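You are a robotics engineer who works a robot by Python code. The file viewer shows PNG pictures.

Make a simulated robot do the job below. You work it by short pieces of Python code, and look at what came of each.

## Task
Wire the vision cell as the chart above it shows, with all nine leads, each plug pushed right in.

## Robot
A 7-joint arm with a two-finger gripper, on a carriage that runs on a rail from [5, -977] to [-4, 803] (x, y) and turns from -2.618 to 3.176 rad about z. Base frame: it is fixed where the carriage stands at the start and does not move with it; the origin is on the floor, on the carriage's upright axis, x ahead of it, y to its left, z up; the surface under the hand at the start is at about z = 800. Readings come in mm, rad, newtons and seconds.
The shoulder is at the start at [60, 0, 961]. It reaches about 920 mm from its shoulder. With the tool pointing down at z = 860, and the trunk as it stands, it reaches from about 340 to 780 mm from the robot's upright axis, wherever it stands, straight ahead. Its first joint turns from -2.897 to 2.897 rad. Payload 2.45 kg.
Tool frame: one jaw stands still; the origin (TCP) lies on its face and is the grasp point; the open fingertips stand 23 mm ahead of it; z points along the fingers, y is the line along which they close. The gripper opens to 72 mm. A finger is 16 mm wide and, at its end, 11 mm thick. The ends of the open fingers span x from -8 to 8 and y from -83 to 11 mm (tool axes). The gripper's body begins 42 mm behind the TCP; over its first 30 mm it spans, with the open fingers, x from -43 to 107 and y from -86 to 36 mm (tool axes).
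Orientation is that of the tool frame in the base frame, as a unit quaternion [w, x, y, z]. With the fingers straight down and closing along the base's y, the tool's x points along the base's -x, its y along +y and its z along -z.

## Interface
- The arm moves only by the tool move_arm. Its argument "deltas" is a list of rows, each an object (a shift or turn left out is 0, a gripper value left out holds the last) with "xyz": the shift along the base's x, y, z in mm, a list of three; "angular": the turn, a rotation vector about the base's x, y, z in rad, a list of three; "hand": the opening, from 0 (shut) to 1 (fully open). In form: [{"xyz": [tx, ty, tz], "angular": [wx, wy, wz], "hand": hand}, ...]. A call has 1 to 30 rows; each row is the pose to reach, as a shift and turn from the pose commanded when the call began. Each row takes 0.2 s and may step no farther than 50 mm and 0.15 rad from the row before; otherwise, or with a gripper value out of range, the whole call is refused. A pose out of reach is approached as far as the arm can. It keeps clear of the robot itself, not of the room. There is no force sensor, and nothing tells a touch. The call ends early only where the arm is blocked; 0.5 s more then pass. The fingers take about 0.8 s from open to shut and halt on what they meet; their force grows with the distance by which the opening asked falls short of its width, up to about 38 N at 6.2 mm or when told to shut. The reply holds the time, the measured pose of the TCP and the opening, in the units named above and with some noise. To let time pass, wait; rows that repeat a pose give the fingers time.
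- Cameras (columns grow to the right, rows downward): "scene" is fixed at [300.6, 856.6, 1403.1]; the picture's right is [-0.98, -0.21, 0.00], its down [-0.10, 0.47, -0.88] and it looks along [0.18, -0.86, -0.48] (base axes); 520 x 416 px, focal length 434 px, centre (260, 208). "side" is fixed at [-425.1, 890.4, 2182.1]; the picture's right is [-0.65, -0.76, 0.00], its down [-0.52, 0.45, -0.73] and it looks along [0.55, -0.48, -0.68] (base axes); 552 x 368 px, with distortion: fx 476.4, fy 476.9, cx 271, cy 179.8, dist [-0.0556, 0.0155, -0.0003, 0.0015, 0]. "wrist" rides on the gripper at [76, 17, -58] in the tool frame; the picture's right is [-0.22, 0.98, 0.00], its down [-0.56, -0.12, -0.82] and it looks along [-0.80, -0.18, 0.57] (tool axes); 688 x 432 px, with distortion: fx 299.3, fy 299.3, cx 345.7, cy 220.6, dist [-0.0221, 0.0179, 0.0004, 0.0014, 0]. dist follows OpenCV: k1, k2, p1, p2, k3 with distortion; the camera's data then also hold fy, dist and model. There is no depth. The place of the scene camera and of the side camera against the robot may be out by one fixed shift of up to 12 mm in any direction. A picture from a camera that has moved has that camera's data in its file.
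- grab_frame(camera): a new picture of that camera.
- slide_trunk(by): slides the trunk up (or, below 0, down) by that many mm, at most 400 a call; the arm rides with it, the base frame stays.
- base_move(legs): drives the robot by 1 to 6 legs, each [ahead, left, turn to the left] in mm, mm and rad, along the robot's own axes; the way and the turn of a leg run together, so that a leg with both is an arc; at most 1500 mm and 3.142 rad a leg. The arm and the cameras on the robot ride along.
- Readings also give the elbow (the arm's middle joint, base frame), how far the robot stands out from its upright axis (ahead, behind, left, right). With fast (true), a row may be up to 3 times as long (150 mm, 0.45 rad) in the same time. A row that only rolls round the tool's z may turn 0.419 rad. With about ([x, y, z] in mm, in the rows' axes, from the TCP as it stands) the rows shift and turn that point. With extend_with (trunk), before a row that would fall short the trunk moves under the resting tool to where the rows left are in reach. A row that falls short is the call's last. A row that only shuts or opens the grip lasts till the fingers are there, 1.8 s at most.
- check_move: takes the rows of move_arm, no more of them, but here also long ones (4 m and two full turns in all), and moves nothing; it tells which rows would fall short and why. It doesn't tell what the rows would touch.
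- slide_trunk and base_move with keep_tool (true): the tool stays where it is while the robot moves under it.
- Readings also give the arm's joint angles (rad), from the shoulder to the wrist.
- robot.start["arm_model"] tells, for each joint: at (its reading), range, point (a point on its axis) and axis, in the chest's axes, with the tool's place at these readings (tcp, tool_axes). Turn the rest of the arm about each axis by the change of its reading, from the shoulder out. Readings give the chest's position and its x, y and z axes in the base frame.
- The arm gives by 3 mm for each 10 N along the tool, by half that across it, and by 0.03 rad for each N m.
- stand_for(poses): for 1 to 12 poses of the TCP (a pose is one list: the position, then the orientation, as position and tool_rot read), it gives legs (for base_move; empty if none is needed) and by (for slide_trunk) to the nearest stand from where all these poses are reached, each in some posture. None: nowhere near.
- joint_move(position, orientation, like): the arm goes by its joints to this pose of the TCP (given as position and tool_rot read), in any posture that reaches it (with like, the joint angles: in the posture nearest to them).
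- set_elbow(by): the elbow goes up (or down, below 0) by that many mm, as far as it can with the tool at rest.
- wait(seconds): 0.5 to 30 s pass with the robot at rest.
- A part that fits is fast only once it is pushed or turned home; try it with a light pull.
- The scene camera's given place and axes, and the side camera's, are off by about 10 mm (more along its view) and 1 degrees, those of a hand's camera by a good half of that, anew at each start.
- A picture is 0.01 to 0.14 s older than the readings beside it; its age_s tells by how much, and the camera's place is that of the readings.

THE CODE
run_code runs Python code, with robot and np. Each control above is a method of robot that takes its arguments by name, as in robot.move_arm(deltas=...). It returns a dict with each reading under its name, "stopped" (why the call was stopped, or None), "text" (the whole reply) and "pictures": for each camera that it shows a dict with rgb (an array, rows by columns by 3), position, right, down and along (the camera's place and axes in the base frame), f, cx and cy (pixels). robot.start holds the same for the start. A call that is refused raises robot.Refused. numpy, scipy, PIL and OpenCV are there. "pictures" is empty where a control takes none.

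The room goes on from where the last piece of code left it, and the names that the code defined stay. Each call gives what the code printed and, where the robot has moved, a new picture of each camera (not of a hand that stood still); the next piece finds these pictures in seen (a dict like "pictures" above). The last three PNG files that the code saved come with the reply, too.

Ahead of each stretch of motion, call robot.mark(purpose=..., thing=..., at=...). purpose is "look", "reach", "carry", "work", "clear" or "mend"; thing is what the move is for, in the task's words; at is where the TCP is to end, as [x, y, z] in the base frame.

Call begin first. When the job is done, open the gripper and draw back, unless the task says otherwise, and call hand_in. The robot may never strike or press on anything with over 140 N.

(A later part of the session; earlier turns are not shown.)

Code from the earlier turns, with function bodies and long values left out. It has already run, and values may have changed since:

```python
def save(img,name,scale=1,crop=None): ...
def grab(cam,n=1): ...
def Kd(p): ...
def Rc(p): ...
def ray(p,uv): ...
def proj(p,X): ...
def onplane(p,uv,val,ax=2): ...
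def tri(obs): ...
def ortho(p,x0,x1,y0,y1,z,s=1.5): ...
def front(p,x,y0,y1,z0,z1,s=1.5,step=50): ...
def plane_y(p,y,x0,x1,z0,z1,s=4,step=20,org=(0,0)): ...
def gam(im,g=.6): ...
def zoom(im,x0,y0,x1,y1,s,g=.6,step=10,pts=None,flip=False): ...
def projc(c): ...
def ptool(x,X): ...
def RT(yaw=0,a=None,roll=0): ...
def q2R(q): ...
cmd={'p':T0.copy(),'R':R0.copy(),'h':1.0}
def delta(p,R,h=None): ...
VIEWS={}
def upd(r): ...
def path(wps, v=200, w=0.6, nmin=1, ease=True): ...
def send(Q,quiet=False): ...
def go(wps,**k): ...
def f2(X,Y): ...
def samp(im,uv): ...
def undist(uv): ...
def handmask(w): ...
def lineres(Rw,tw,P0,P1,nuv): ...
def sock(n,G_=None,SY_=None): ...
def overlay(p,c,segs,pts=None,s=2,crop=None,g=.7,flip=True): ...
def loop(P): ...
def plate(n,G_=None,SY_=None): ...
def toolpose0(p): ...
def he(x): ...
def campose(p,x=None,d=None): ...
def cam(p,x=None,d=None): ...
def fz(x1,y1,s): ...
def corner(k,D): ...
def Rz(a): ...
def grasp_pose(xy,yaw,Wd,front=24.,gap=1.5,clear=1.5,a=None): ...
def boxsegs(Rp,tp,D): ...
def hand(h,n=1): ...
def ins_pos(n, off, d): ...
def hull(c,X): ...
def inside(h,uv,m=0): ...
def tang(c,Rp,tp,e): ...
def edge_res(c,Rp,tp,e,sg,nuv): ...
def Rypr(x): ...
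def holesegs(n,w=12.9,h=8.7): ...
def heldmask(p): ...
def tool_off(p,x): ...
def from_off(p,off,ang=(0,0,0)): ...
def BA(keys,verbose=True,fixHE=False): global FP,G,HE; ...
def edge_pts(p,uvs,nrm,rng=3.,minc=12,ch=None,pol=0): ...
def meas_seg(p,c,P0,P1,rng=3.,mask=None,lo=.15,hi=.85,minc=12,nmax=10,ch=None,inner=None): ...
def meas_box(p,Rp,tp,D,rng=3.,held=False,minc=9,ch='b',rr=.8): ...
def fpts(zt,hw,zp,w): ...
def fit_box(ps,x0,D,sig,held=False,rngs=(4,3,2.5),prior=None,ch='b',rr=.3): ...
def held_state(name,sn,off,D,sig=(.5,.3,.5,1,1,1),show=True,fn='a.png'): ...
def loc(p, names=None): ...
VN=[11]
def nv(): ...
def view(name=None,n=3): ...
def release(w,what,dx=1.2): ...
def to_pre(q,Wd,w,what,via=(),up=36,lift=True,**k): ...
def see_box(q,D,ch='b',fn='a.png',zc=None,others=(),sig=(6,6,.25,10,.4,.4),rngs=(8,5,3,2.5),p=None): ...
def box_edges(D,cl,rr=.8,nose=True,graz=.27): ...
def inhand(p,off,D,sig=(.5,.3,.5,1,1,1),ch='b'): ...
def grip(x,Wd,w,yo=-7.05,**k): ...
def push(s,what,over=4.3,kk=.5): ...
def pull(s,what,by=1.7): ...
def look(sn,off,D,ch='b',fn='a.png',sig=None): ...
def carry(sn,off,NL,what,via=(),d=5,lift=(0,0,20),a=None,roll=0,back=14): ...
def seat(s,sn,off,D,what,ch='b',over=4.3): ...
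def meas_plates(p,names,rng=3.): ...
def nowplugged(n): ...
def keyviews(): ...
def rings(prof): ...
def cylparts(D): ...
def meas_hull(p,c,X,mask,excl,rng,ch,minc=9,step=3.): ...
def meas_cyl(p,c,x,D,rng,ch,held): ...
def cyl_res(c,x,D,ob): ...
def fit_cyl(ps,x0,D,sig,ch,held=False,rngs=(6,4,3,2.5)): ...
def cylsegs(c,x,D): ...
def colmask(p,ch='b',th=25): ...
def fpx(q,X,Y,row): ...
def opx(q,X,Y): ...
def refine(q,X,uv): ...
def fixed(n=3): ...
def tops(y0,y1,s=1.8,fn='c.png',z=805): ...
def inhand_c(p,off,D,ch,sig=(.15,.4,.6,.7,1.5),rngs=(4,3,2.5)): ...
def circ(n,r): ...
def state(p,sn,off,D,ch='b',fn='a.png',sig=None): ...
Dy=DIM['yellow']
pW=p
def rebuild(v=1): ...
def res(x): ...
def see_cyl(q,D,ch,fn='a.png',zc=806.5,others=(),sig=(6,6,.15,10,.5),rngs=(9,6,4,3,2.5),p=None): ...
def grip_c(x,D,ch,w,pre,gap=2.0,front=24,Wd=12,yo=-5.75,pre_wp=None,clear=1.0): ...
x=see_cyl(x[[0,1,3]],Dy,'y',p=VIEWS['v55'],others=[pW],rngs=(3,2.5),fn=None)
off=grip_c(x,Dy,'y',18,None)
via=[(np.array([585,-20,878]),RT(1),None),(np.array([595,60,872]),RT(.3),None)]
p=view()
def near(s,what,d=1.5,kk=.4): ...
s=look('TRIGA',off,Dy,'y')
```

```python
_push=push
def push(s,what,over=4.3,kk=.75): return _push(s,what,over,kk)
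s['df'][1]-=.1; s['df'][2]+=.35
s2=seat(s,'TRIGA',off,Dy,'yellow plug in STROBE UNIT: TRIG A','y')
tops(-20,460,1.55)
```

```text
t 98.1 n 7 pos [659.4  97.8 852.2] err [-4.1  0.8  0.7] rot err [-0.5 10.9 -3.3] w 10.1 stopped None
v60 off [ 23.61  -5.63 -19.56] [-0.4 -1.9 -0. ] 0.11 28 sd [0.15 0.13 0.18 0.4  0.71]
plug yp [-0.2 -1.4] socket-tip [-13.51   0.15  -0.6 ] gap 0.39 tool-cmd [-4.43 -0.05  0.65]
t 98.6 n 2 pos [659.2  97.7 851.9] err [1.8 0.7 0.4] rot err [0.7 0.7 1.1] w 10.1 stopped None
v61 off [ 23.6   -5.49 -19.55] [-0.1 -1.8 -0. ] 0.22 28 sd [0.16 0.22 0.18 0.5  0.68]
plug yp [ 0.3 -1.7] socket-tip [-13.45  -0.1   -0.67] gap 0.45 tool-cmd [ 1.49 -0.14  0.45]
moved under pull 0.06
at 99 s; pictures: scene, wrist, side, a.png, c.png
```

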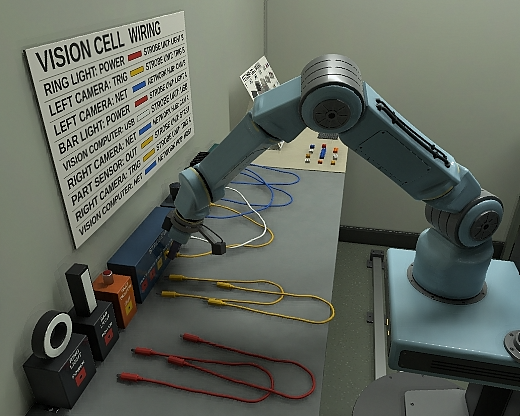

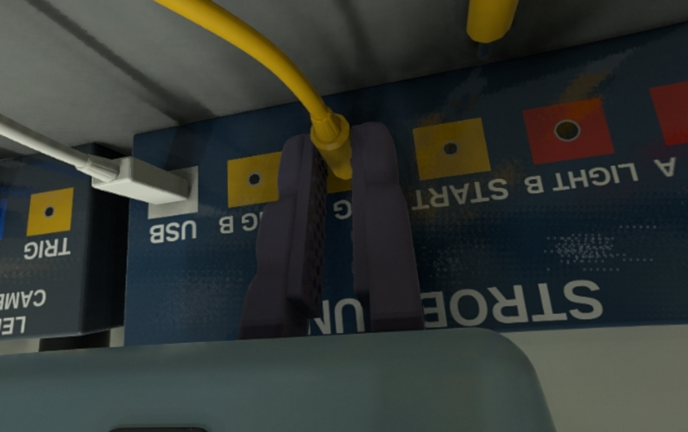

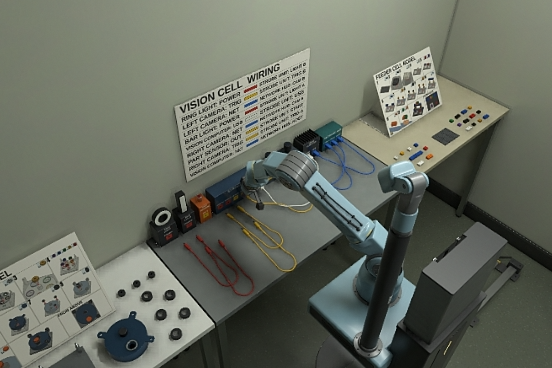

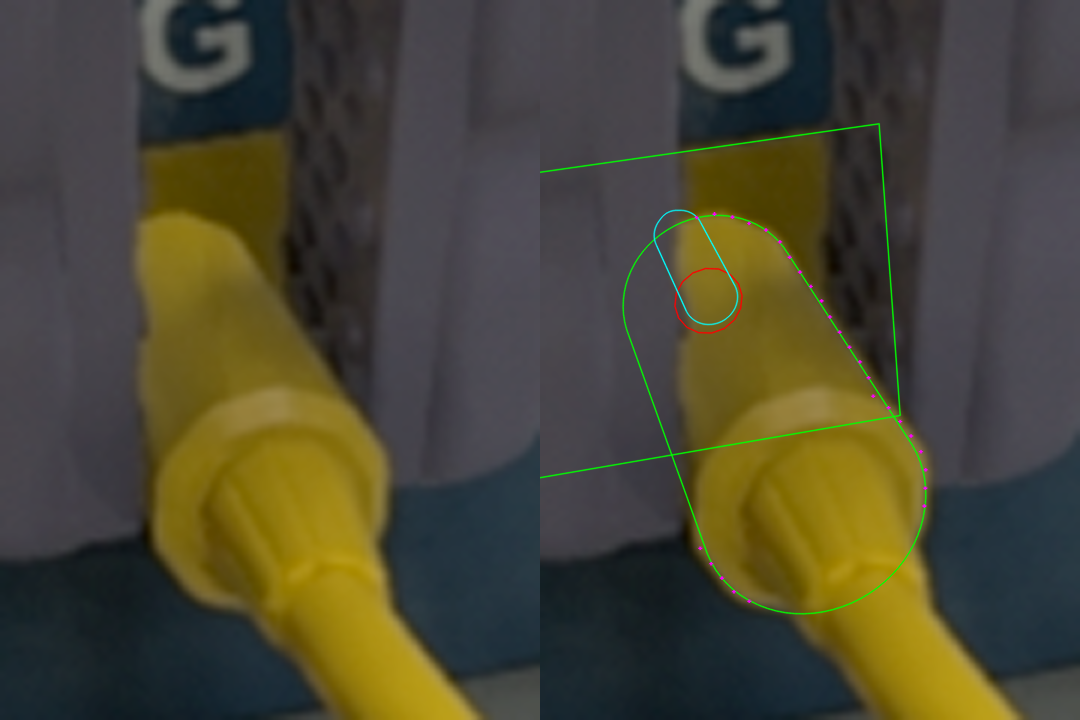

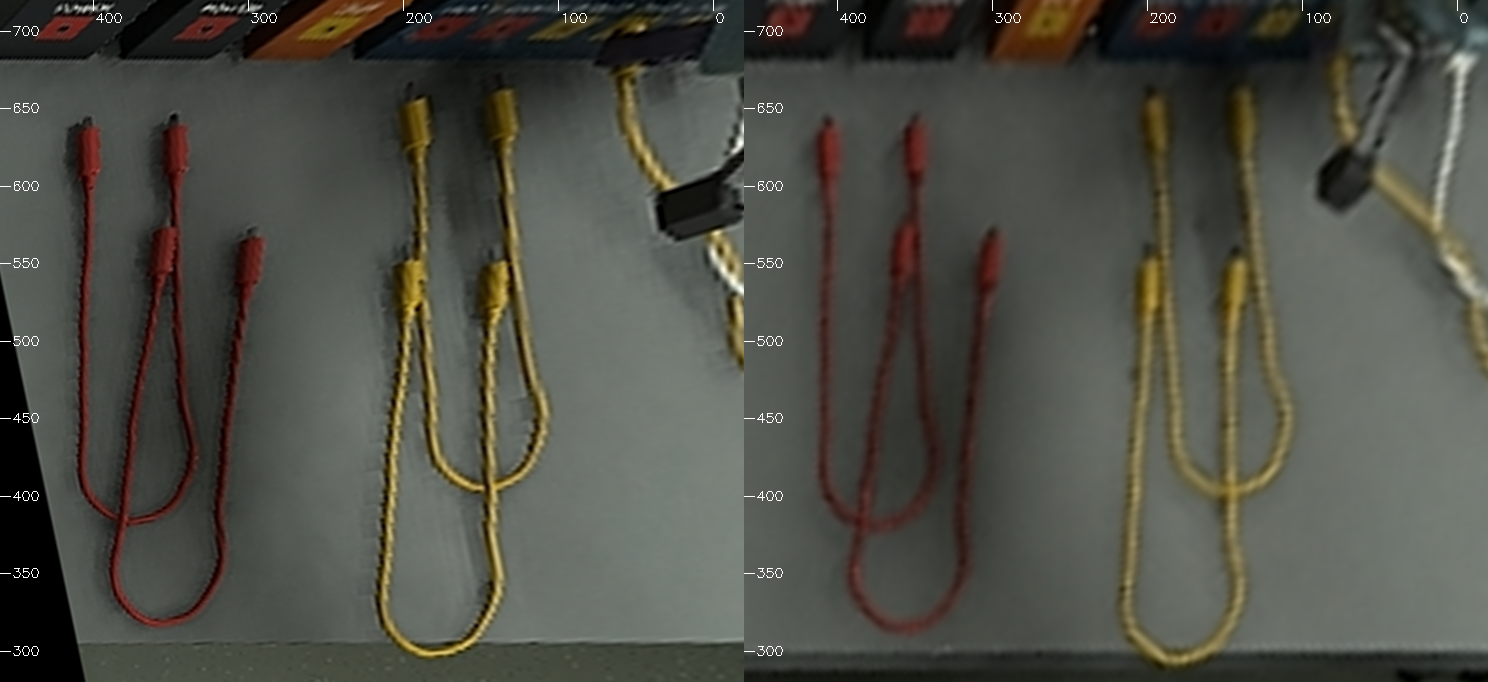

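```python
nowplugged('TRIGA')
rebuild()
p57=VIEWS['v57']
x0=see_cyl((661,137,2),Dy,'y',p=p57,others=[VIEWS['v43']],fn='b.png',rngs=(9,6,4,3,2.5))
release(17,'yellow plug in STROBE UNIT: TRIG A')
q=x0[[0,1,3]]
r=to_pre(q,12,17.5,'second yellow lead, right plug (STROBE UNIT: START)',via=[(np.array([632,120,874]),RT(1),None)])
x=see_cyl(q,Dy,'y',others=[p57])
```

```text
HE [-0.0015  0.0056 -0.0037 -9.908  -6.1463  3.1572] FP [-30.96   7.45  22.76  73.03]
{'x0': (683.6635, 0.1592), 'sl': (-0.0054, 0.0004), 'z0': (831.9852, 0.107), 'S': (23.9431, 0.0263), 'Sz': (19.964, 0.0262), 'zs': (0.0004, 0.0003), 'br': (-0.2727, 0.0321), 'by': (-0.0668, 0.0212), 'bw': (-0.0508, 0.0229), 'bb': (-0.0598, 0.0198)}
{'RING': 437.6, 'BAR': 350.2, 'SENS': 274.09, 'LIGHTA': 205.45, 'LIGHTB': 167.54, 'START': 129.69, 'TRIGA': 91.77, 'TRIGB': 53.89, 'SUSB': 15.92, 'LTRIG': -49.04, 'LNET': -87.0, 'RTRIG': -150.97, 'RNET': -188.97, 'PCUSB': -262.01, 'PCNET': -300.02, 'CAMA': -376.06, 'CAMB': -414.12, 'HOST': -452.09}
v57 207 med 0.08 d [-0.71 -0.17  1.38 -0.21 -1.12  0.  ]
v57 plug [657.59 140.13 806.47   5.56   0.29   0.  ] sd [0.3  0.12 0.15 0.32 0.69] fit 0.48 82 d [-0.7 -0.2  1.4 -0.2 -1.1  0. ]
t 101.0 n 5 pos [619.1 144.3 858.4] err [ 1.3  0.5 -0.3] rot err [ 1.2 -1.6 -0.4] w 16.8 stopped None
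v62 plug [657.67 140.56 806.52   7.22  -0.71   0.  ] sd [0.22 0.07 0.12 0.15 0.37] fit 0.19 110 d [-1.1  1.4 -0.5 -0.7 -0.2  0.2]
at 101 s; pictures: scene, wrist, side, b.png, a.png
```

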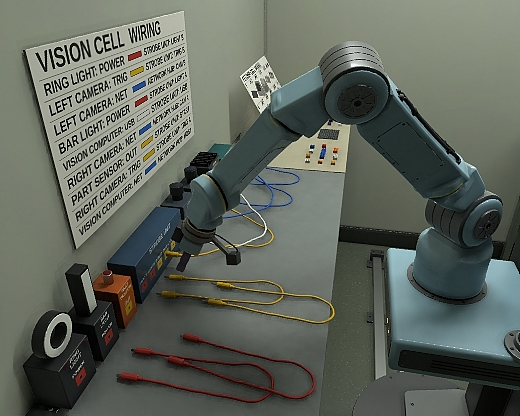

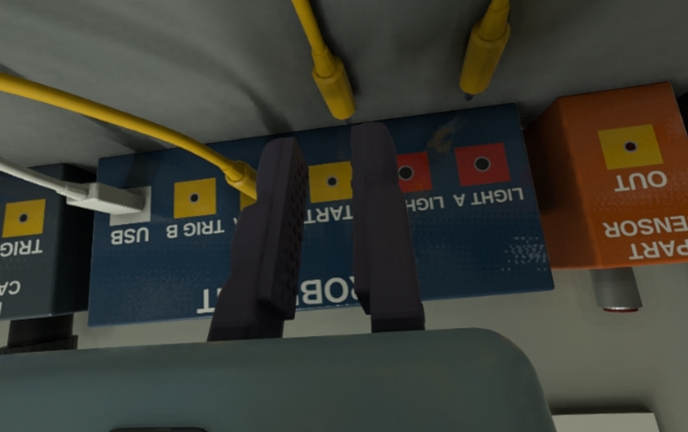

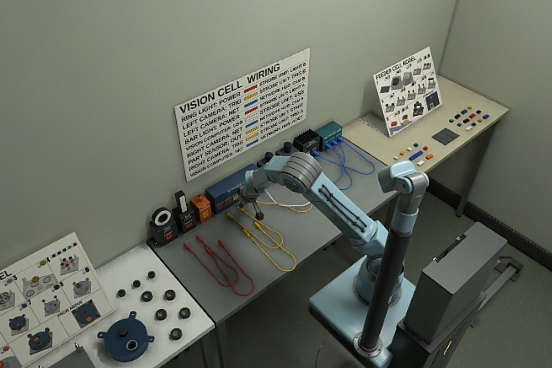

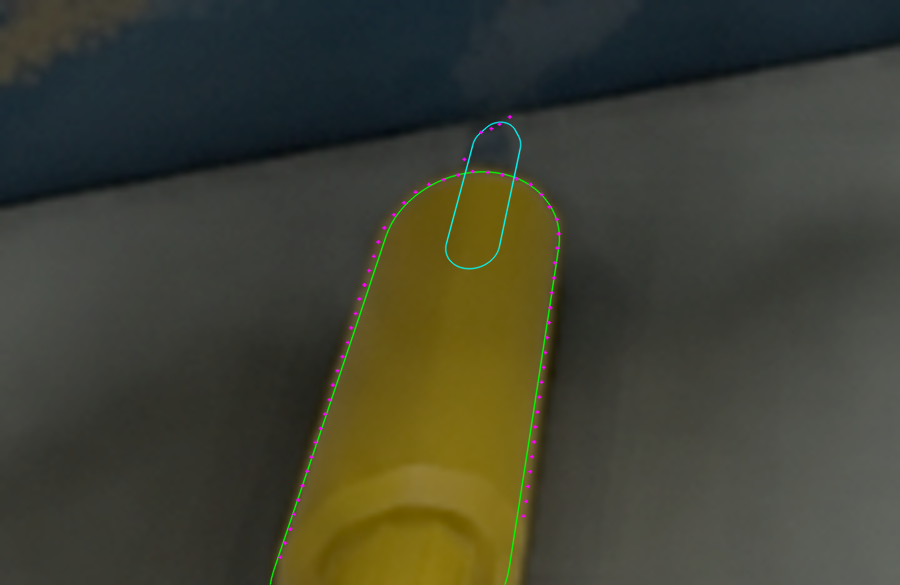

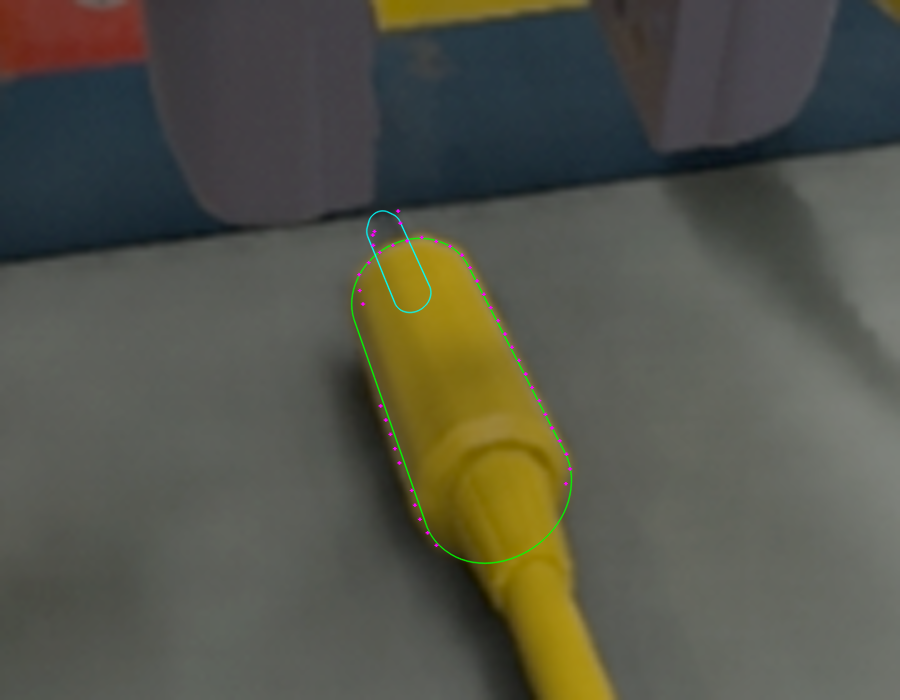

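```python
x[3]=6.5
p62=VIEWS['v62']; xY1L=see_cyl((655,195,4),Dy,'y',p=p62,fn='b.png')
off=grip_c(x,Dy,'y',17.5,None,gap=1.8)
r=carry('START',off,13.9,'second yellow lead, right plug to STROBE UNIT: START',lift=(-1,-7,12),back=5)
p=view(); heldmask(p); loc(p)
s=state(p,'START',off,Dy,'y')
```

```text
v62 plug [650.83 195.95 806.66   7.24   0.27   0.  ] sd [0.59 0.26 0.34 0.28 0.59] fit 0.27 65 d [-1.1  1.4 -0.5 -0.7 -0.2  0.2]
t 102.2 n 5 pos [633.  147.1 824.5] err [ 0.1  1.5 -1. ] rot err [ 1.6  0.4 -0.4] w 16.8 stopped None
t 103.0 n 1 pos [633.  147.1 824.5] err [ 0.1  1.5 -1. ] rot err [ 1.6  0.4 -0.4] w 9.8 stopped None
dead reckoning [ 23.81  -7.92 -18.37]
v63 off [ 23.81  -5.65 -18.23] [-0.2 -0.5 -0. ] 0.25 26 sd [0.15 0.18 0.17 0.47 0.73]
t 104.1 n 3 pos [639.6 136.2 849.5] err [-0.7  0.9 -0.8] rot err [ 1.1 -3.2 -0.9] w 9.8 stopped None
v64 off [ 23.78  -5.91 -18.2 ] [-0.6 -2.2 -0.1] 0.26 27 sd [0.16 0.15 0.18 0.49 0.93]
plug yp [-0.3 -2.3] socket-tip [ 4.73  0.69 -0.57] gap 18.62 tool-cmd [ 0.27 -0.52 -0.01]
at 104 s; pictures: scene, wrist, side, b.png, a.png
```

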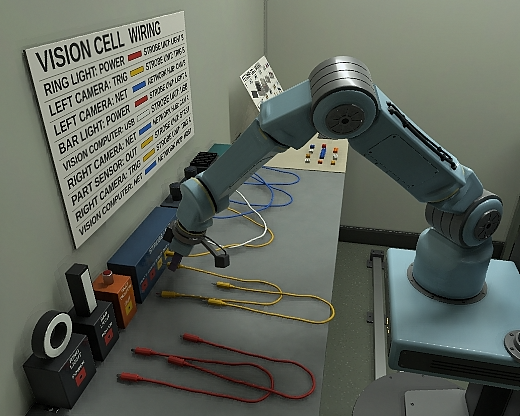

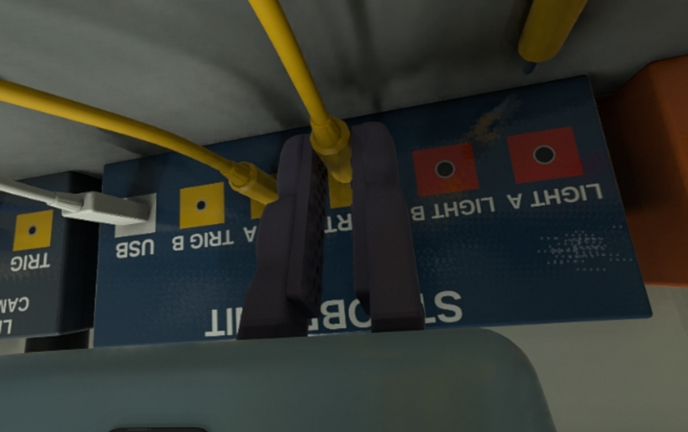

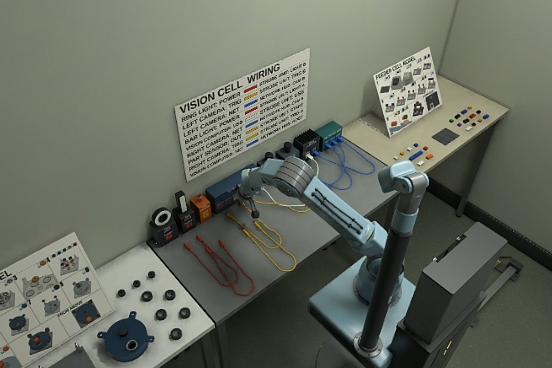

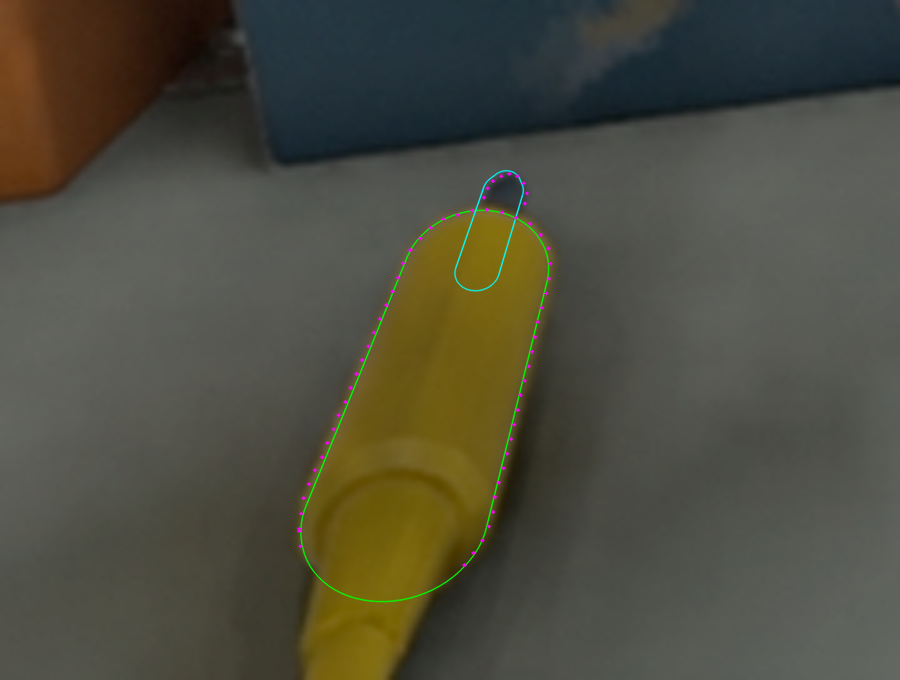

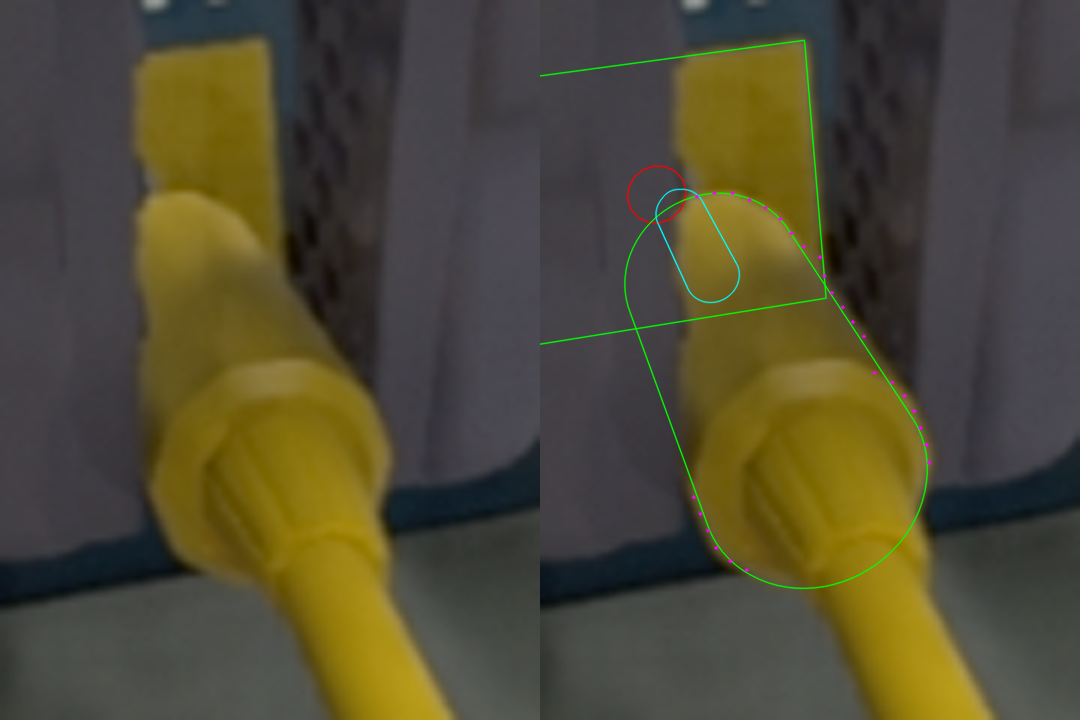

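```python
s['df'][1]-=.25; s['df'][2]+=.45
def seat(s,sn,off,D,what,ch='b',over=4.3):
    push(s,what,over); s1=look(sn,off,D,ch)
    if s1['gap']<1.0:
        pull(s1,what); s2=look(sn,off,D,ch,fn=None); print('moved under pull',round(s2['gap']-s1['gap'],2)); return s2
    print('NOT HOME'); return s1
s2=seat(s,'START',off,Dy,'yellow plug in STROBE UNIT: START','y')
tops(20,300,2.4)
```

```text
t 105.7 n 7 pos [659.3 135.8 850.5] err [-4.1  0.3  0.4] rot err [ 3.4  9.  -2.4] w 9.8 stopped None
v65 off [ 23.75  -5.76 -18.22] [-0.2 -1.4 -0.2] 0.28 26 sd [0.19 0.23 0.18 0.54 0.8 ]
plug yp [ 0.1 -0.9] socket-tip [-13.67   0.03  -0.38] gap 0.23 tool-cmd [-4.34 -0.29  0.5 ]
t 106.4 n 2 pos [659.1 135.8 850.2] err [1.7 0.3 0.1] rot err [ 4.1 -1.2  3.9] w 9.8 stopped None
v66 off [ 23.78  -5.77 -18.21] [-0.2 -2.  -0.2] 0.19 26 sd [0.16 0.18 0.17 0.46 0.73]
plug yp [ 0.2 -2. ] socket-tip [-13.63   0.03  -0.62] gap 0.26 tool-cmd [ 1.49 -0.35  0.28]
moved under pull 0.03
at 106 s; pictures: scene, wrist, side, a.png, c.png
```

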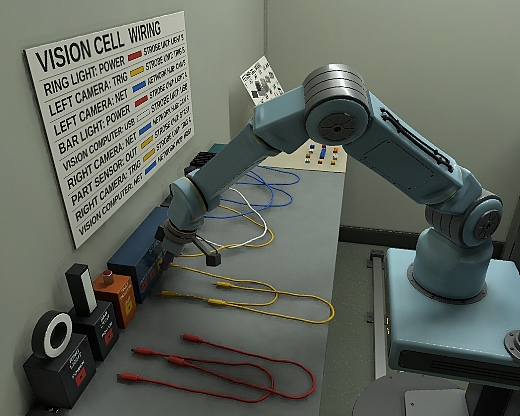

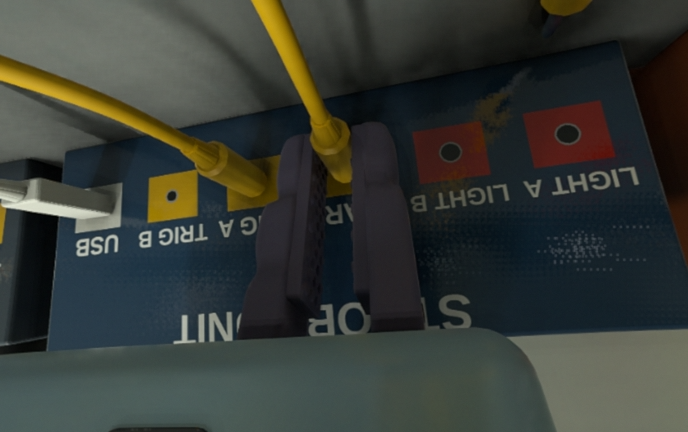

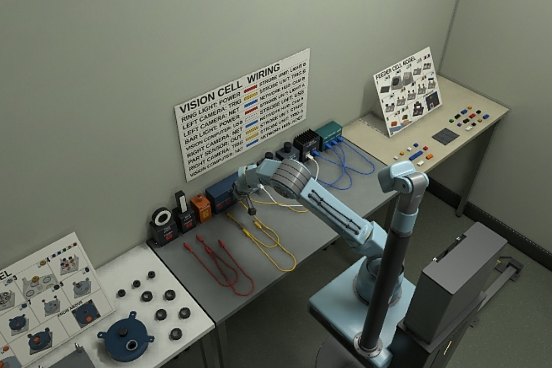

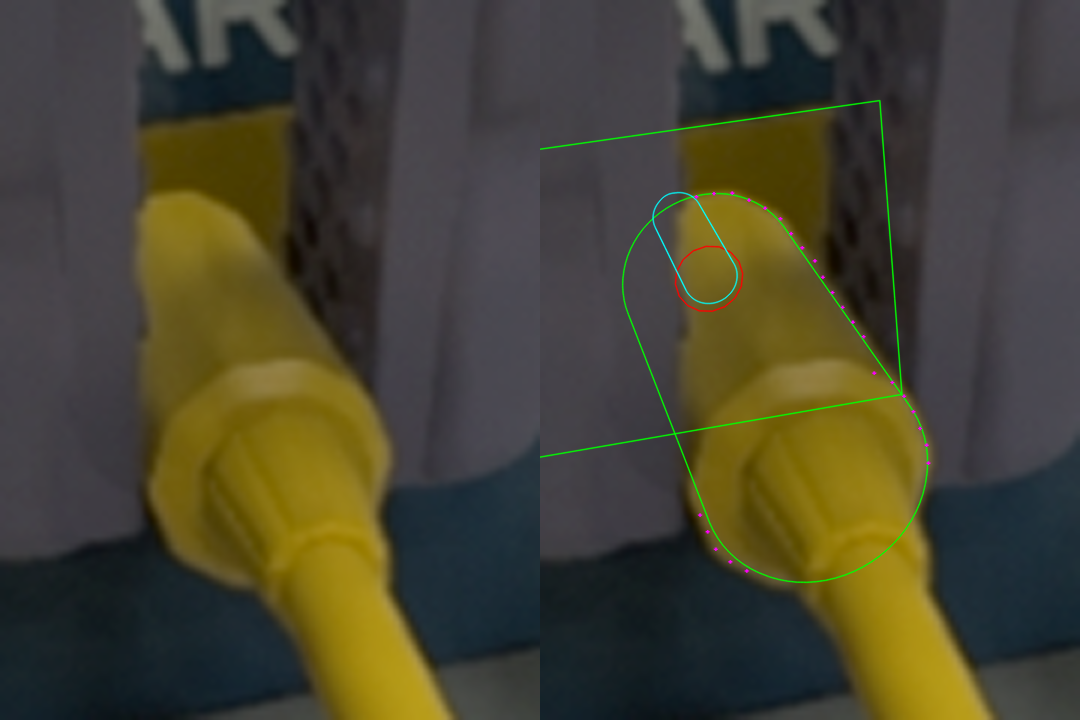

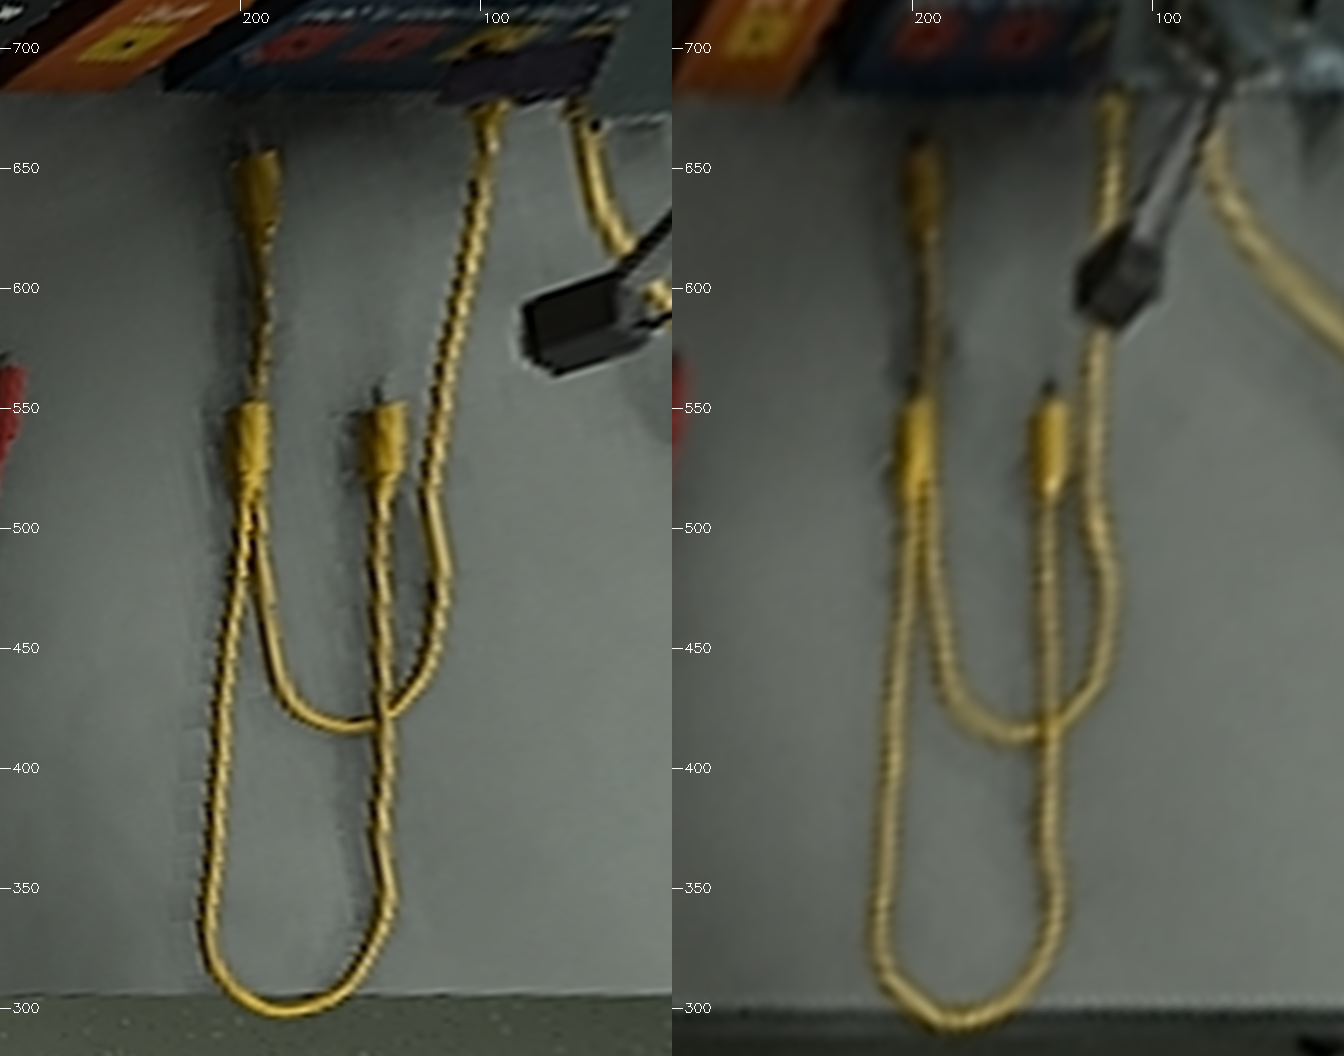

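```python
nowplugged('START')
x0=see_cyl((549,142,0),Dy,'y',p=VIEWS['v43'],fn='b.png',rngs=(12,9,6,4,3,2.5))
release(16,'yellow plug in STROBE UNIT: START')
q=x0[[0,1,3]]
r=to_pre(q,12,15.5,'third yellow lead, right plug (LEFT CAMERA: TRIG)',via=[(np.array([580,142,876]),RT(0),None)])
x=see_cyl(q,Dy,'y',others=[VIEWS['v43']],rngs=(5,4,3,2.5))
p=VIEWS['v%d'%VN[0]]; c=cam(p); save(ortho(c,480,640,80,230,802.5,5),'c.png')
```

```text
v43 plug [548.44 143.28 806.5    0.29   0.14   0.  ] sd [0.36 0.25 0.15 0.77 0.54] fit 0.68 56 d [-0.2 -0.9 -0.5 -0.2 -0.1  0.9]
t 108.9 n 7 pos [509.2 151.8 859.3] err [0.  1.2 0.6] rot err [ 4.1 -3.2  4. ] w 15.9 stopped None
v67 plug [547.43 142.2  807.24  -0.1    0.24   0.  ] sd [0.2  0.08 0.12 0.2  0.28] fit 0.39 108 d [ 0.4  0.3 -0.1 -0.2 -0.6  0.3]
at 109 s; pictures: scene, wrist, side, b.png, a.png, c.png
```

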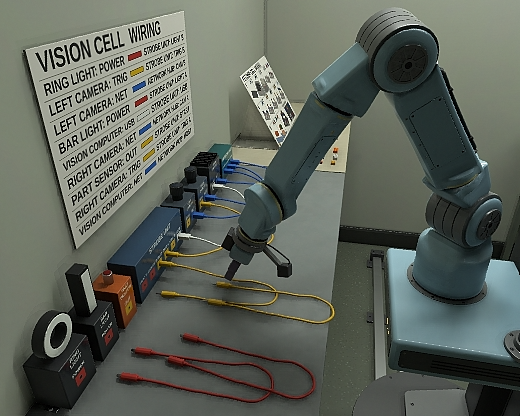

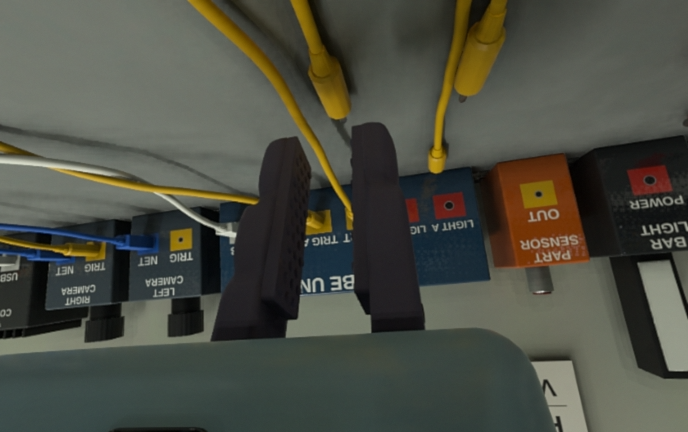

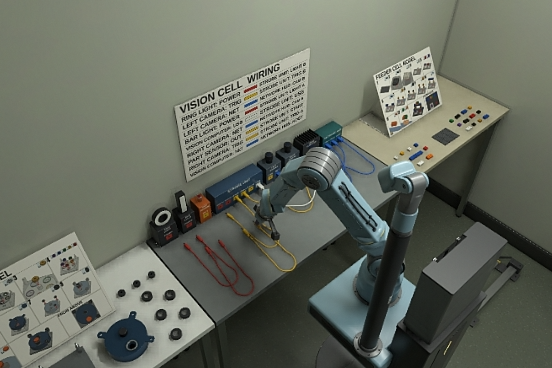

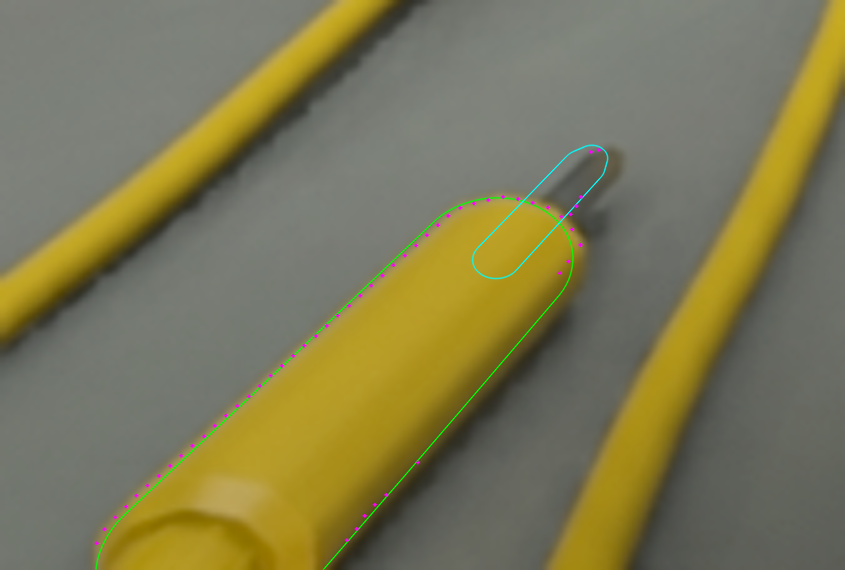

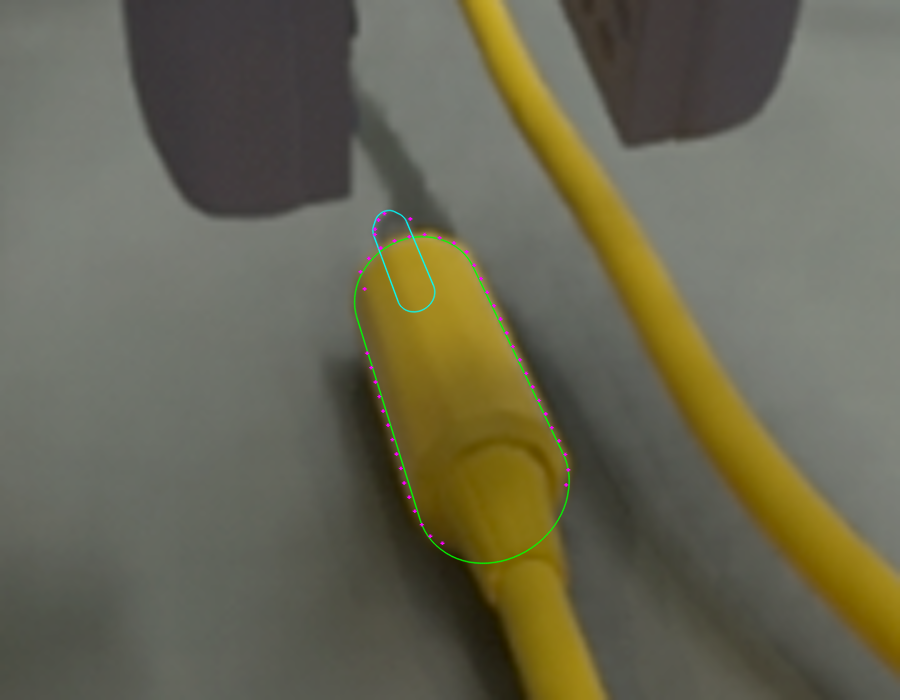

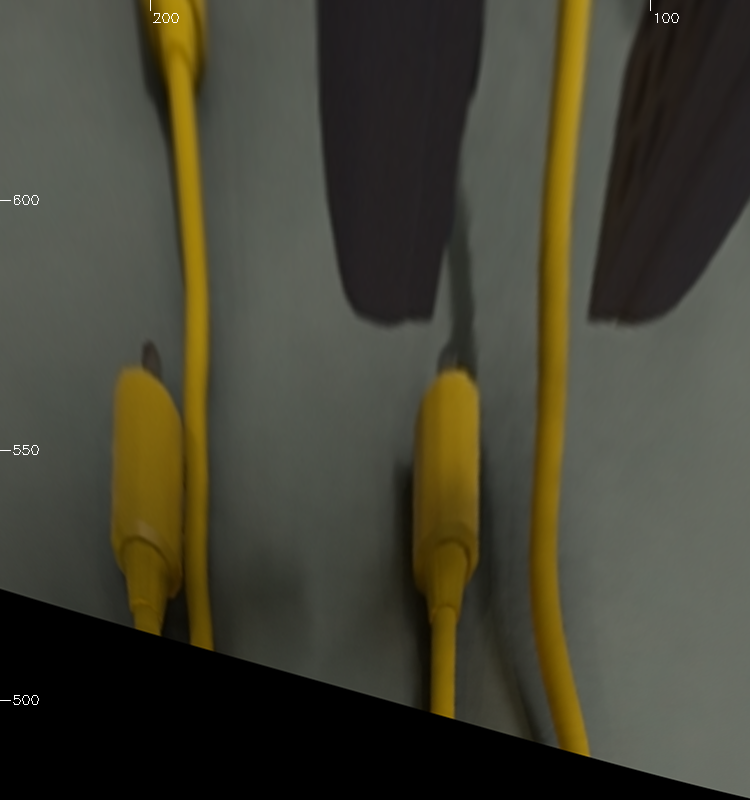

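```python
p67=VIEWS['v67']; rebuild()
x=see_cyl((548.4,142,0),Dy,'y',p=p67,rngs=(4,3,2.5),sig=(6,6,.1,10,.3),zc=806.6,fn=None)
gp,gR=grasp_pose(x[:2],x[3],12,gap=1.8,clear=1.0); print(gp)
h=16/72
r=go([(gp+[17,8,26],gR,h),(gp+[29,8,9.5],gR,h),(gp+[28,0,3],gR,h),(gp+[16,0,.3],gR,h),(gp,gR,h)],v=80)
p=view(); loc(p); c=cam(p)
save(overlay(p,c,cylsegs(c,x,Dy),s=5,crop=(200,40,420,220)),'a.png')
```

```text
HE [-0.0015  0.0055 -0.0037 -9.908  -6.1463  3.1572] FP [-30.97   7.45  22.75  73.03]
{'x0': (683.7464, 0.1343), 'sl': (-0.0055, 0.0004), 'z0': (831.9499, 0.0944), 'S': (23.9612, 0.0241), 'Sz': (19.9916, 0.0241), 'zs': (0.0003, 0.0002), 'br': (-0.2751, 0.0278), 'by': (-0.0801, 0.0198), 'bw': (-0.0605, 0.0221), 'bb': (-0.0701, 0.0192)}
{'RING': 437.6, 'BAR': 350.06, 'SENS': 274.33, 'LIGHTA': 205.66, 'LIGHTB': 167.75, 'START': 129.87, 'TRIGA': 91.94, 'TRIGB': 54.04, 'SUSB': 16.06, 'LTRIG': -48.94, 'LNET': -86.91, 'RTRIG': -150.92, 'RNET': -188.94, 'PCUSB': -262.01, 'PCNET': -300.03, 'CAMA': -376.11, 'CAMB': -414.19, 'HOST': -452.19}
v67 224 med 0.09 d [ 0.32 -0.23 -1.15 -0.01 -0.21  0.17]
v67 plug [548.77 142.28 806.61  -0.52   0.04   0.  ] sd [0.29 0.09 0.1  0.25 0.3 ] fit 0.21 46 d [ 0.3 -0.2 -1.2 -0.  -0.2  0.2]
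[524.83895379 150.29261786 825.5260252 ]
t 110.8 n 8 pos [524.9 151.3 824.8] err [ 0.1  1.  -0.7] rot err [ 2.2 -1.2 -0.7] w 15.9 stopped None
at 111 s; pictures: scene, wrist, side, a.png
```

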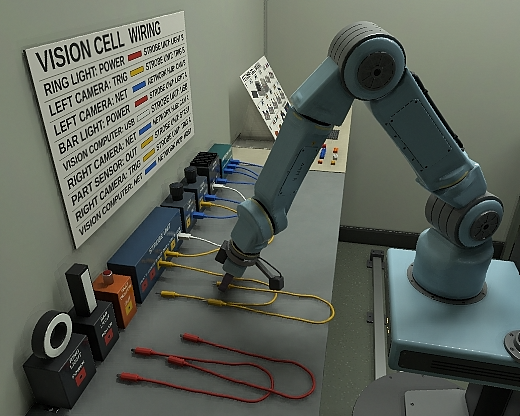

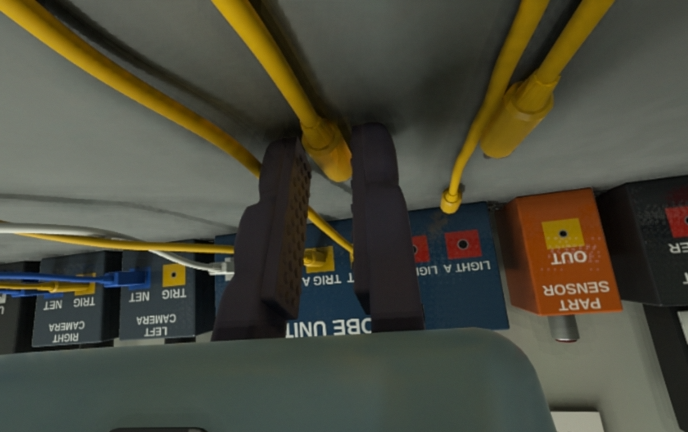

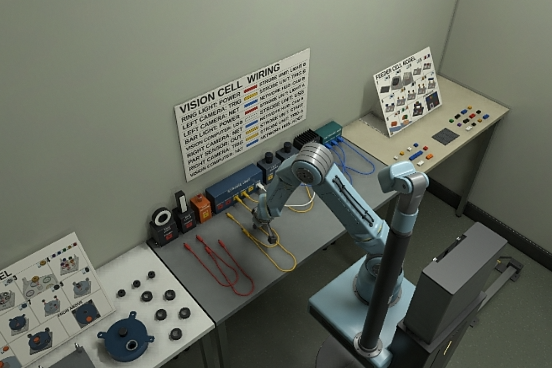

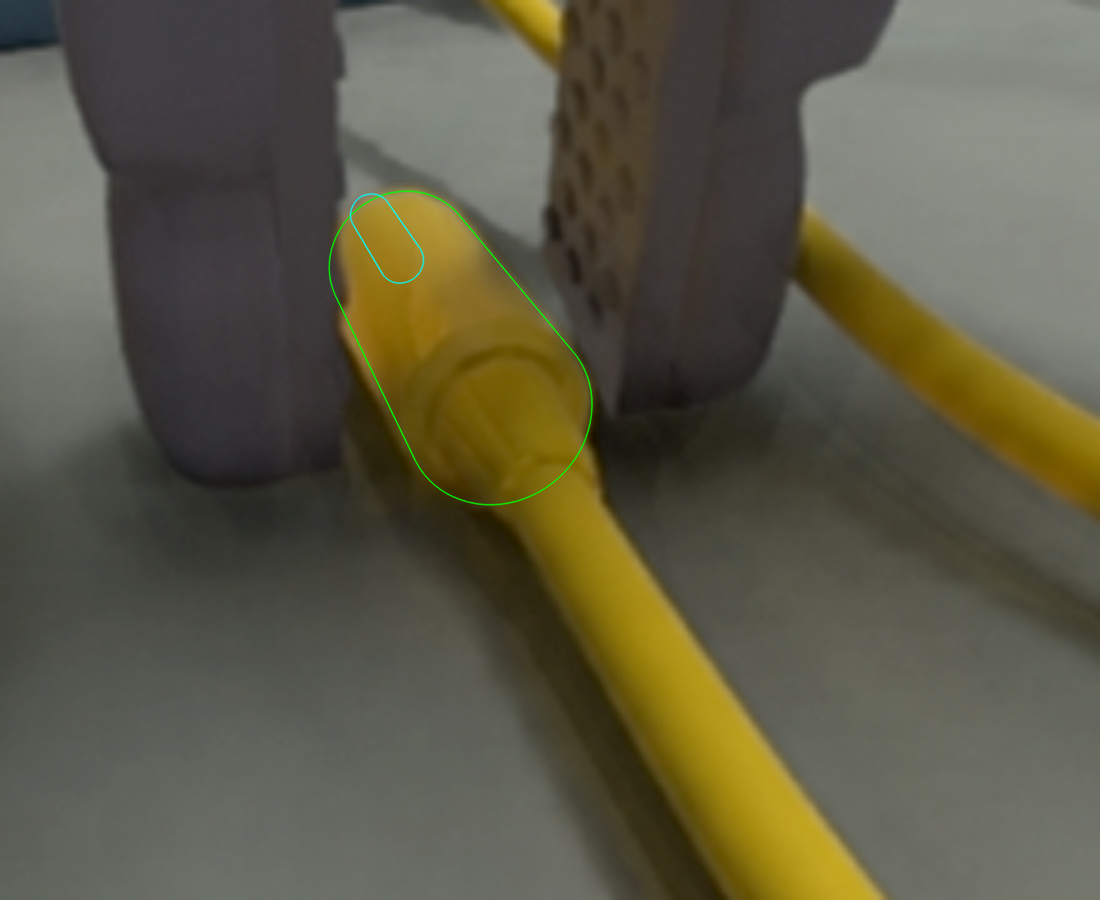

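```python
def close_c(x,D,ch,yo=-5.7):
    hand(0); p=view(); heldmask(p); loc(p); off=tool_off(p,x)[0]; print('dead reckoning',off.round(2)); off[1]=yo
    xx,O,o=inhand_c(p,off,D,ch); off[2]=o[0][2]; return off
off=close_c(x,Dy,'y')
via=[(np.array([545,100,880]),RT(0),None),(np.array([575,0,882]),RT(0),None),(np.array([603,-40,860]),RT(.3),None)]
r=carry('LTRIG',off,13.9,'third yellow lead, right plug to LEFT CAMERA: TRIG',lift=(2,0,28),via=via,back=16)
p=view(); heldmask(p); loc(p)
s=state(p,'LTRIG',off,Dy,'y')
tops(-100,320,1.7)
```

```text
t 112.0 n 1 pos [524.9 151.1 824.8] err [ 0.1  0.8 -0.7] rot err [ 2.2 -1.2 -0.7] w 10.0 stopped None
dead reckoning [ 23.71  -8.21 -19.  ]
v69 off [ 23.71  -5.69 -18.78] [-0.7 -0.  -0.1] 0.13 24 sd [0.15 0.14 0.17 0.42 0.85]
t 114.7 n 11 pos [641.1 -41.7 851.1] err [-0.3  1.5  0.4] rot err [ 2.  -3.2 -4.8] w 10.0 stopped None
v70 off [ 23.69  -5.62 -18.8 ] [-0.3 -0.7 -0.1] 0.19 27 sd [0.15 0.19 0.17 0.47 0.66]
plug yp [-0.2 -0.8] socket-tip [ 4.96 -0.11 -1.05] gap 18.86 tool-cmd [ 0.02 -0.02  0.84]
at 115 s; pictures: scene, wrist, side, a.png, c.png
```

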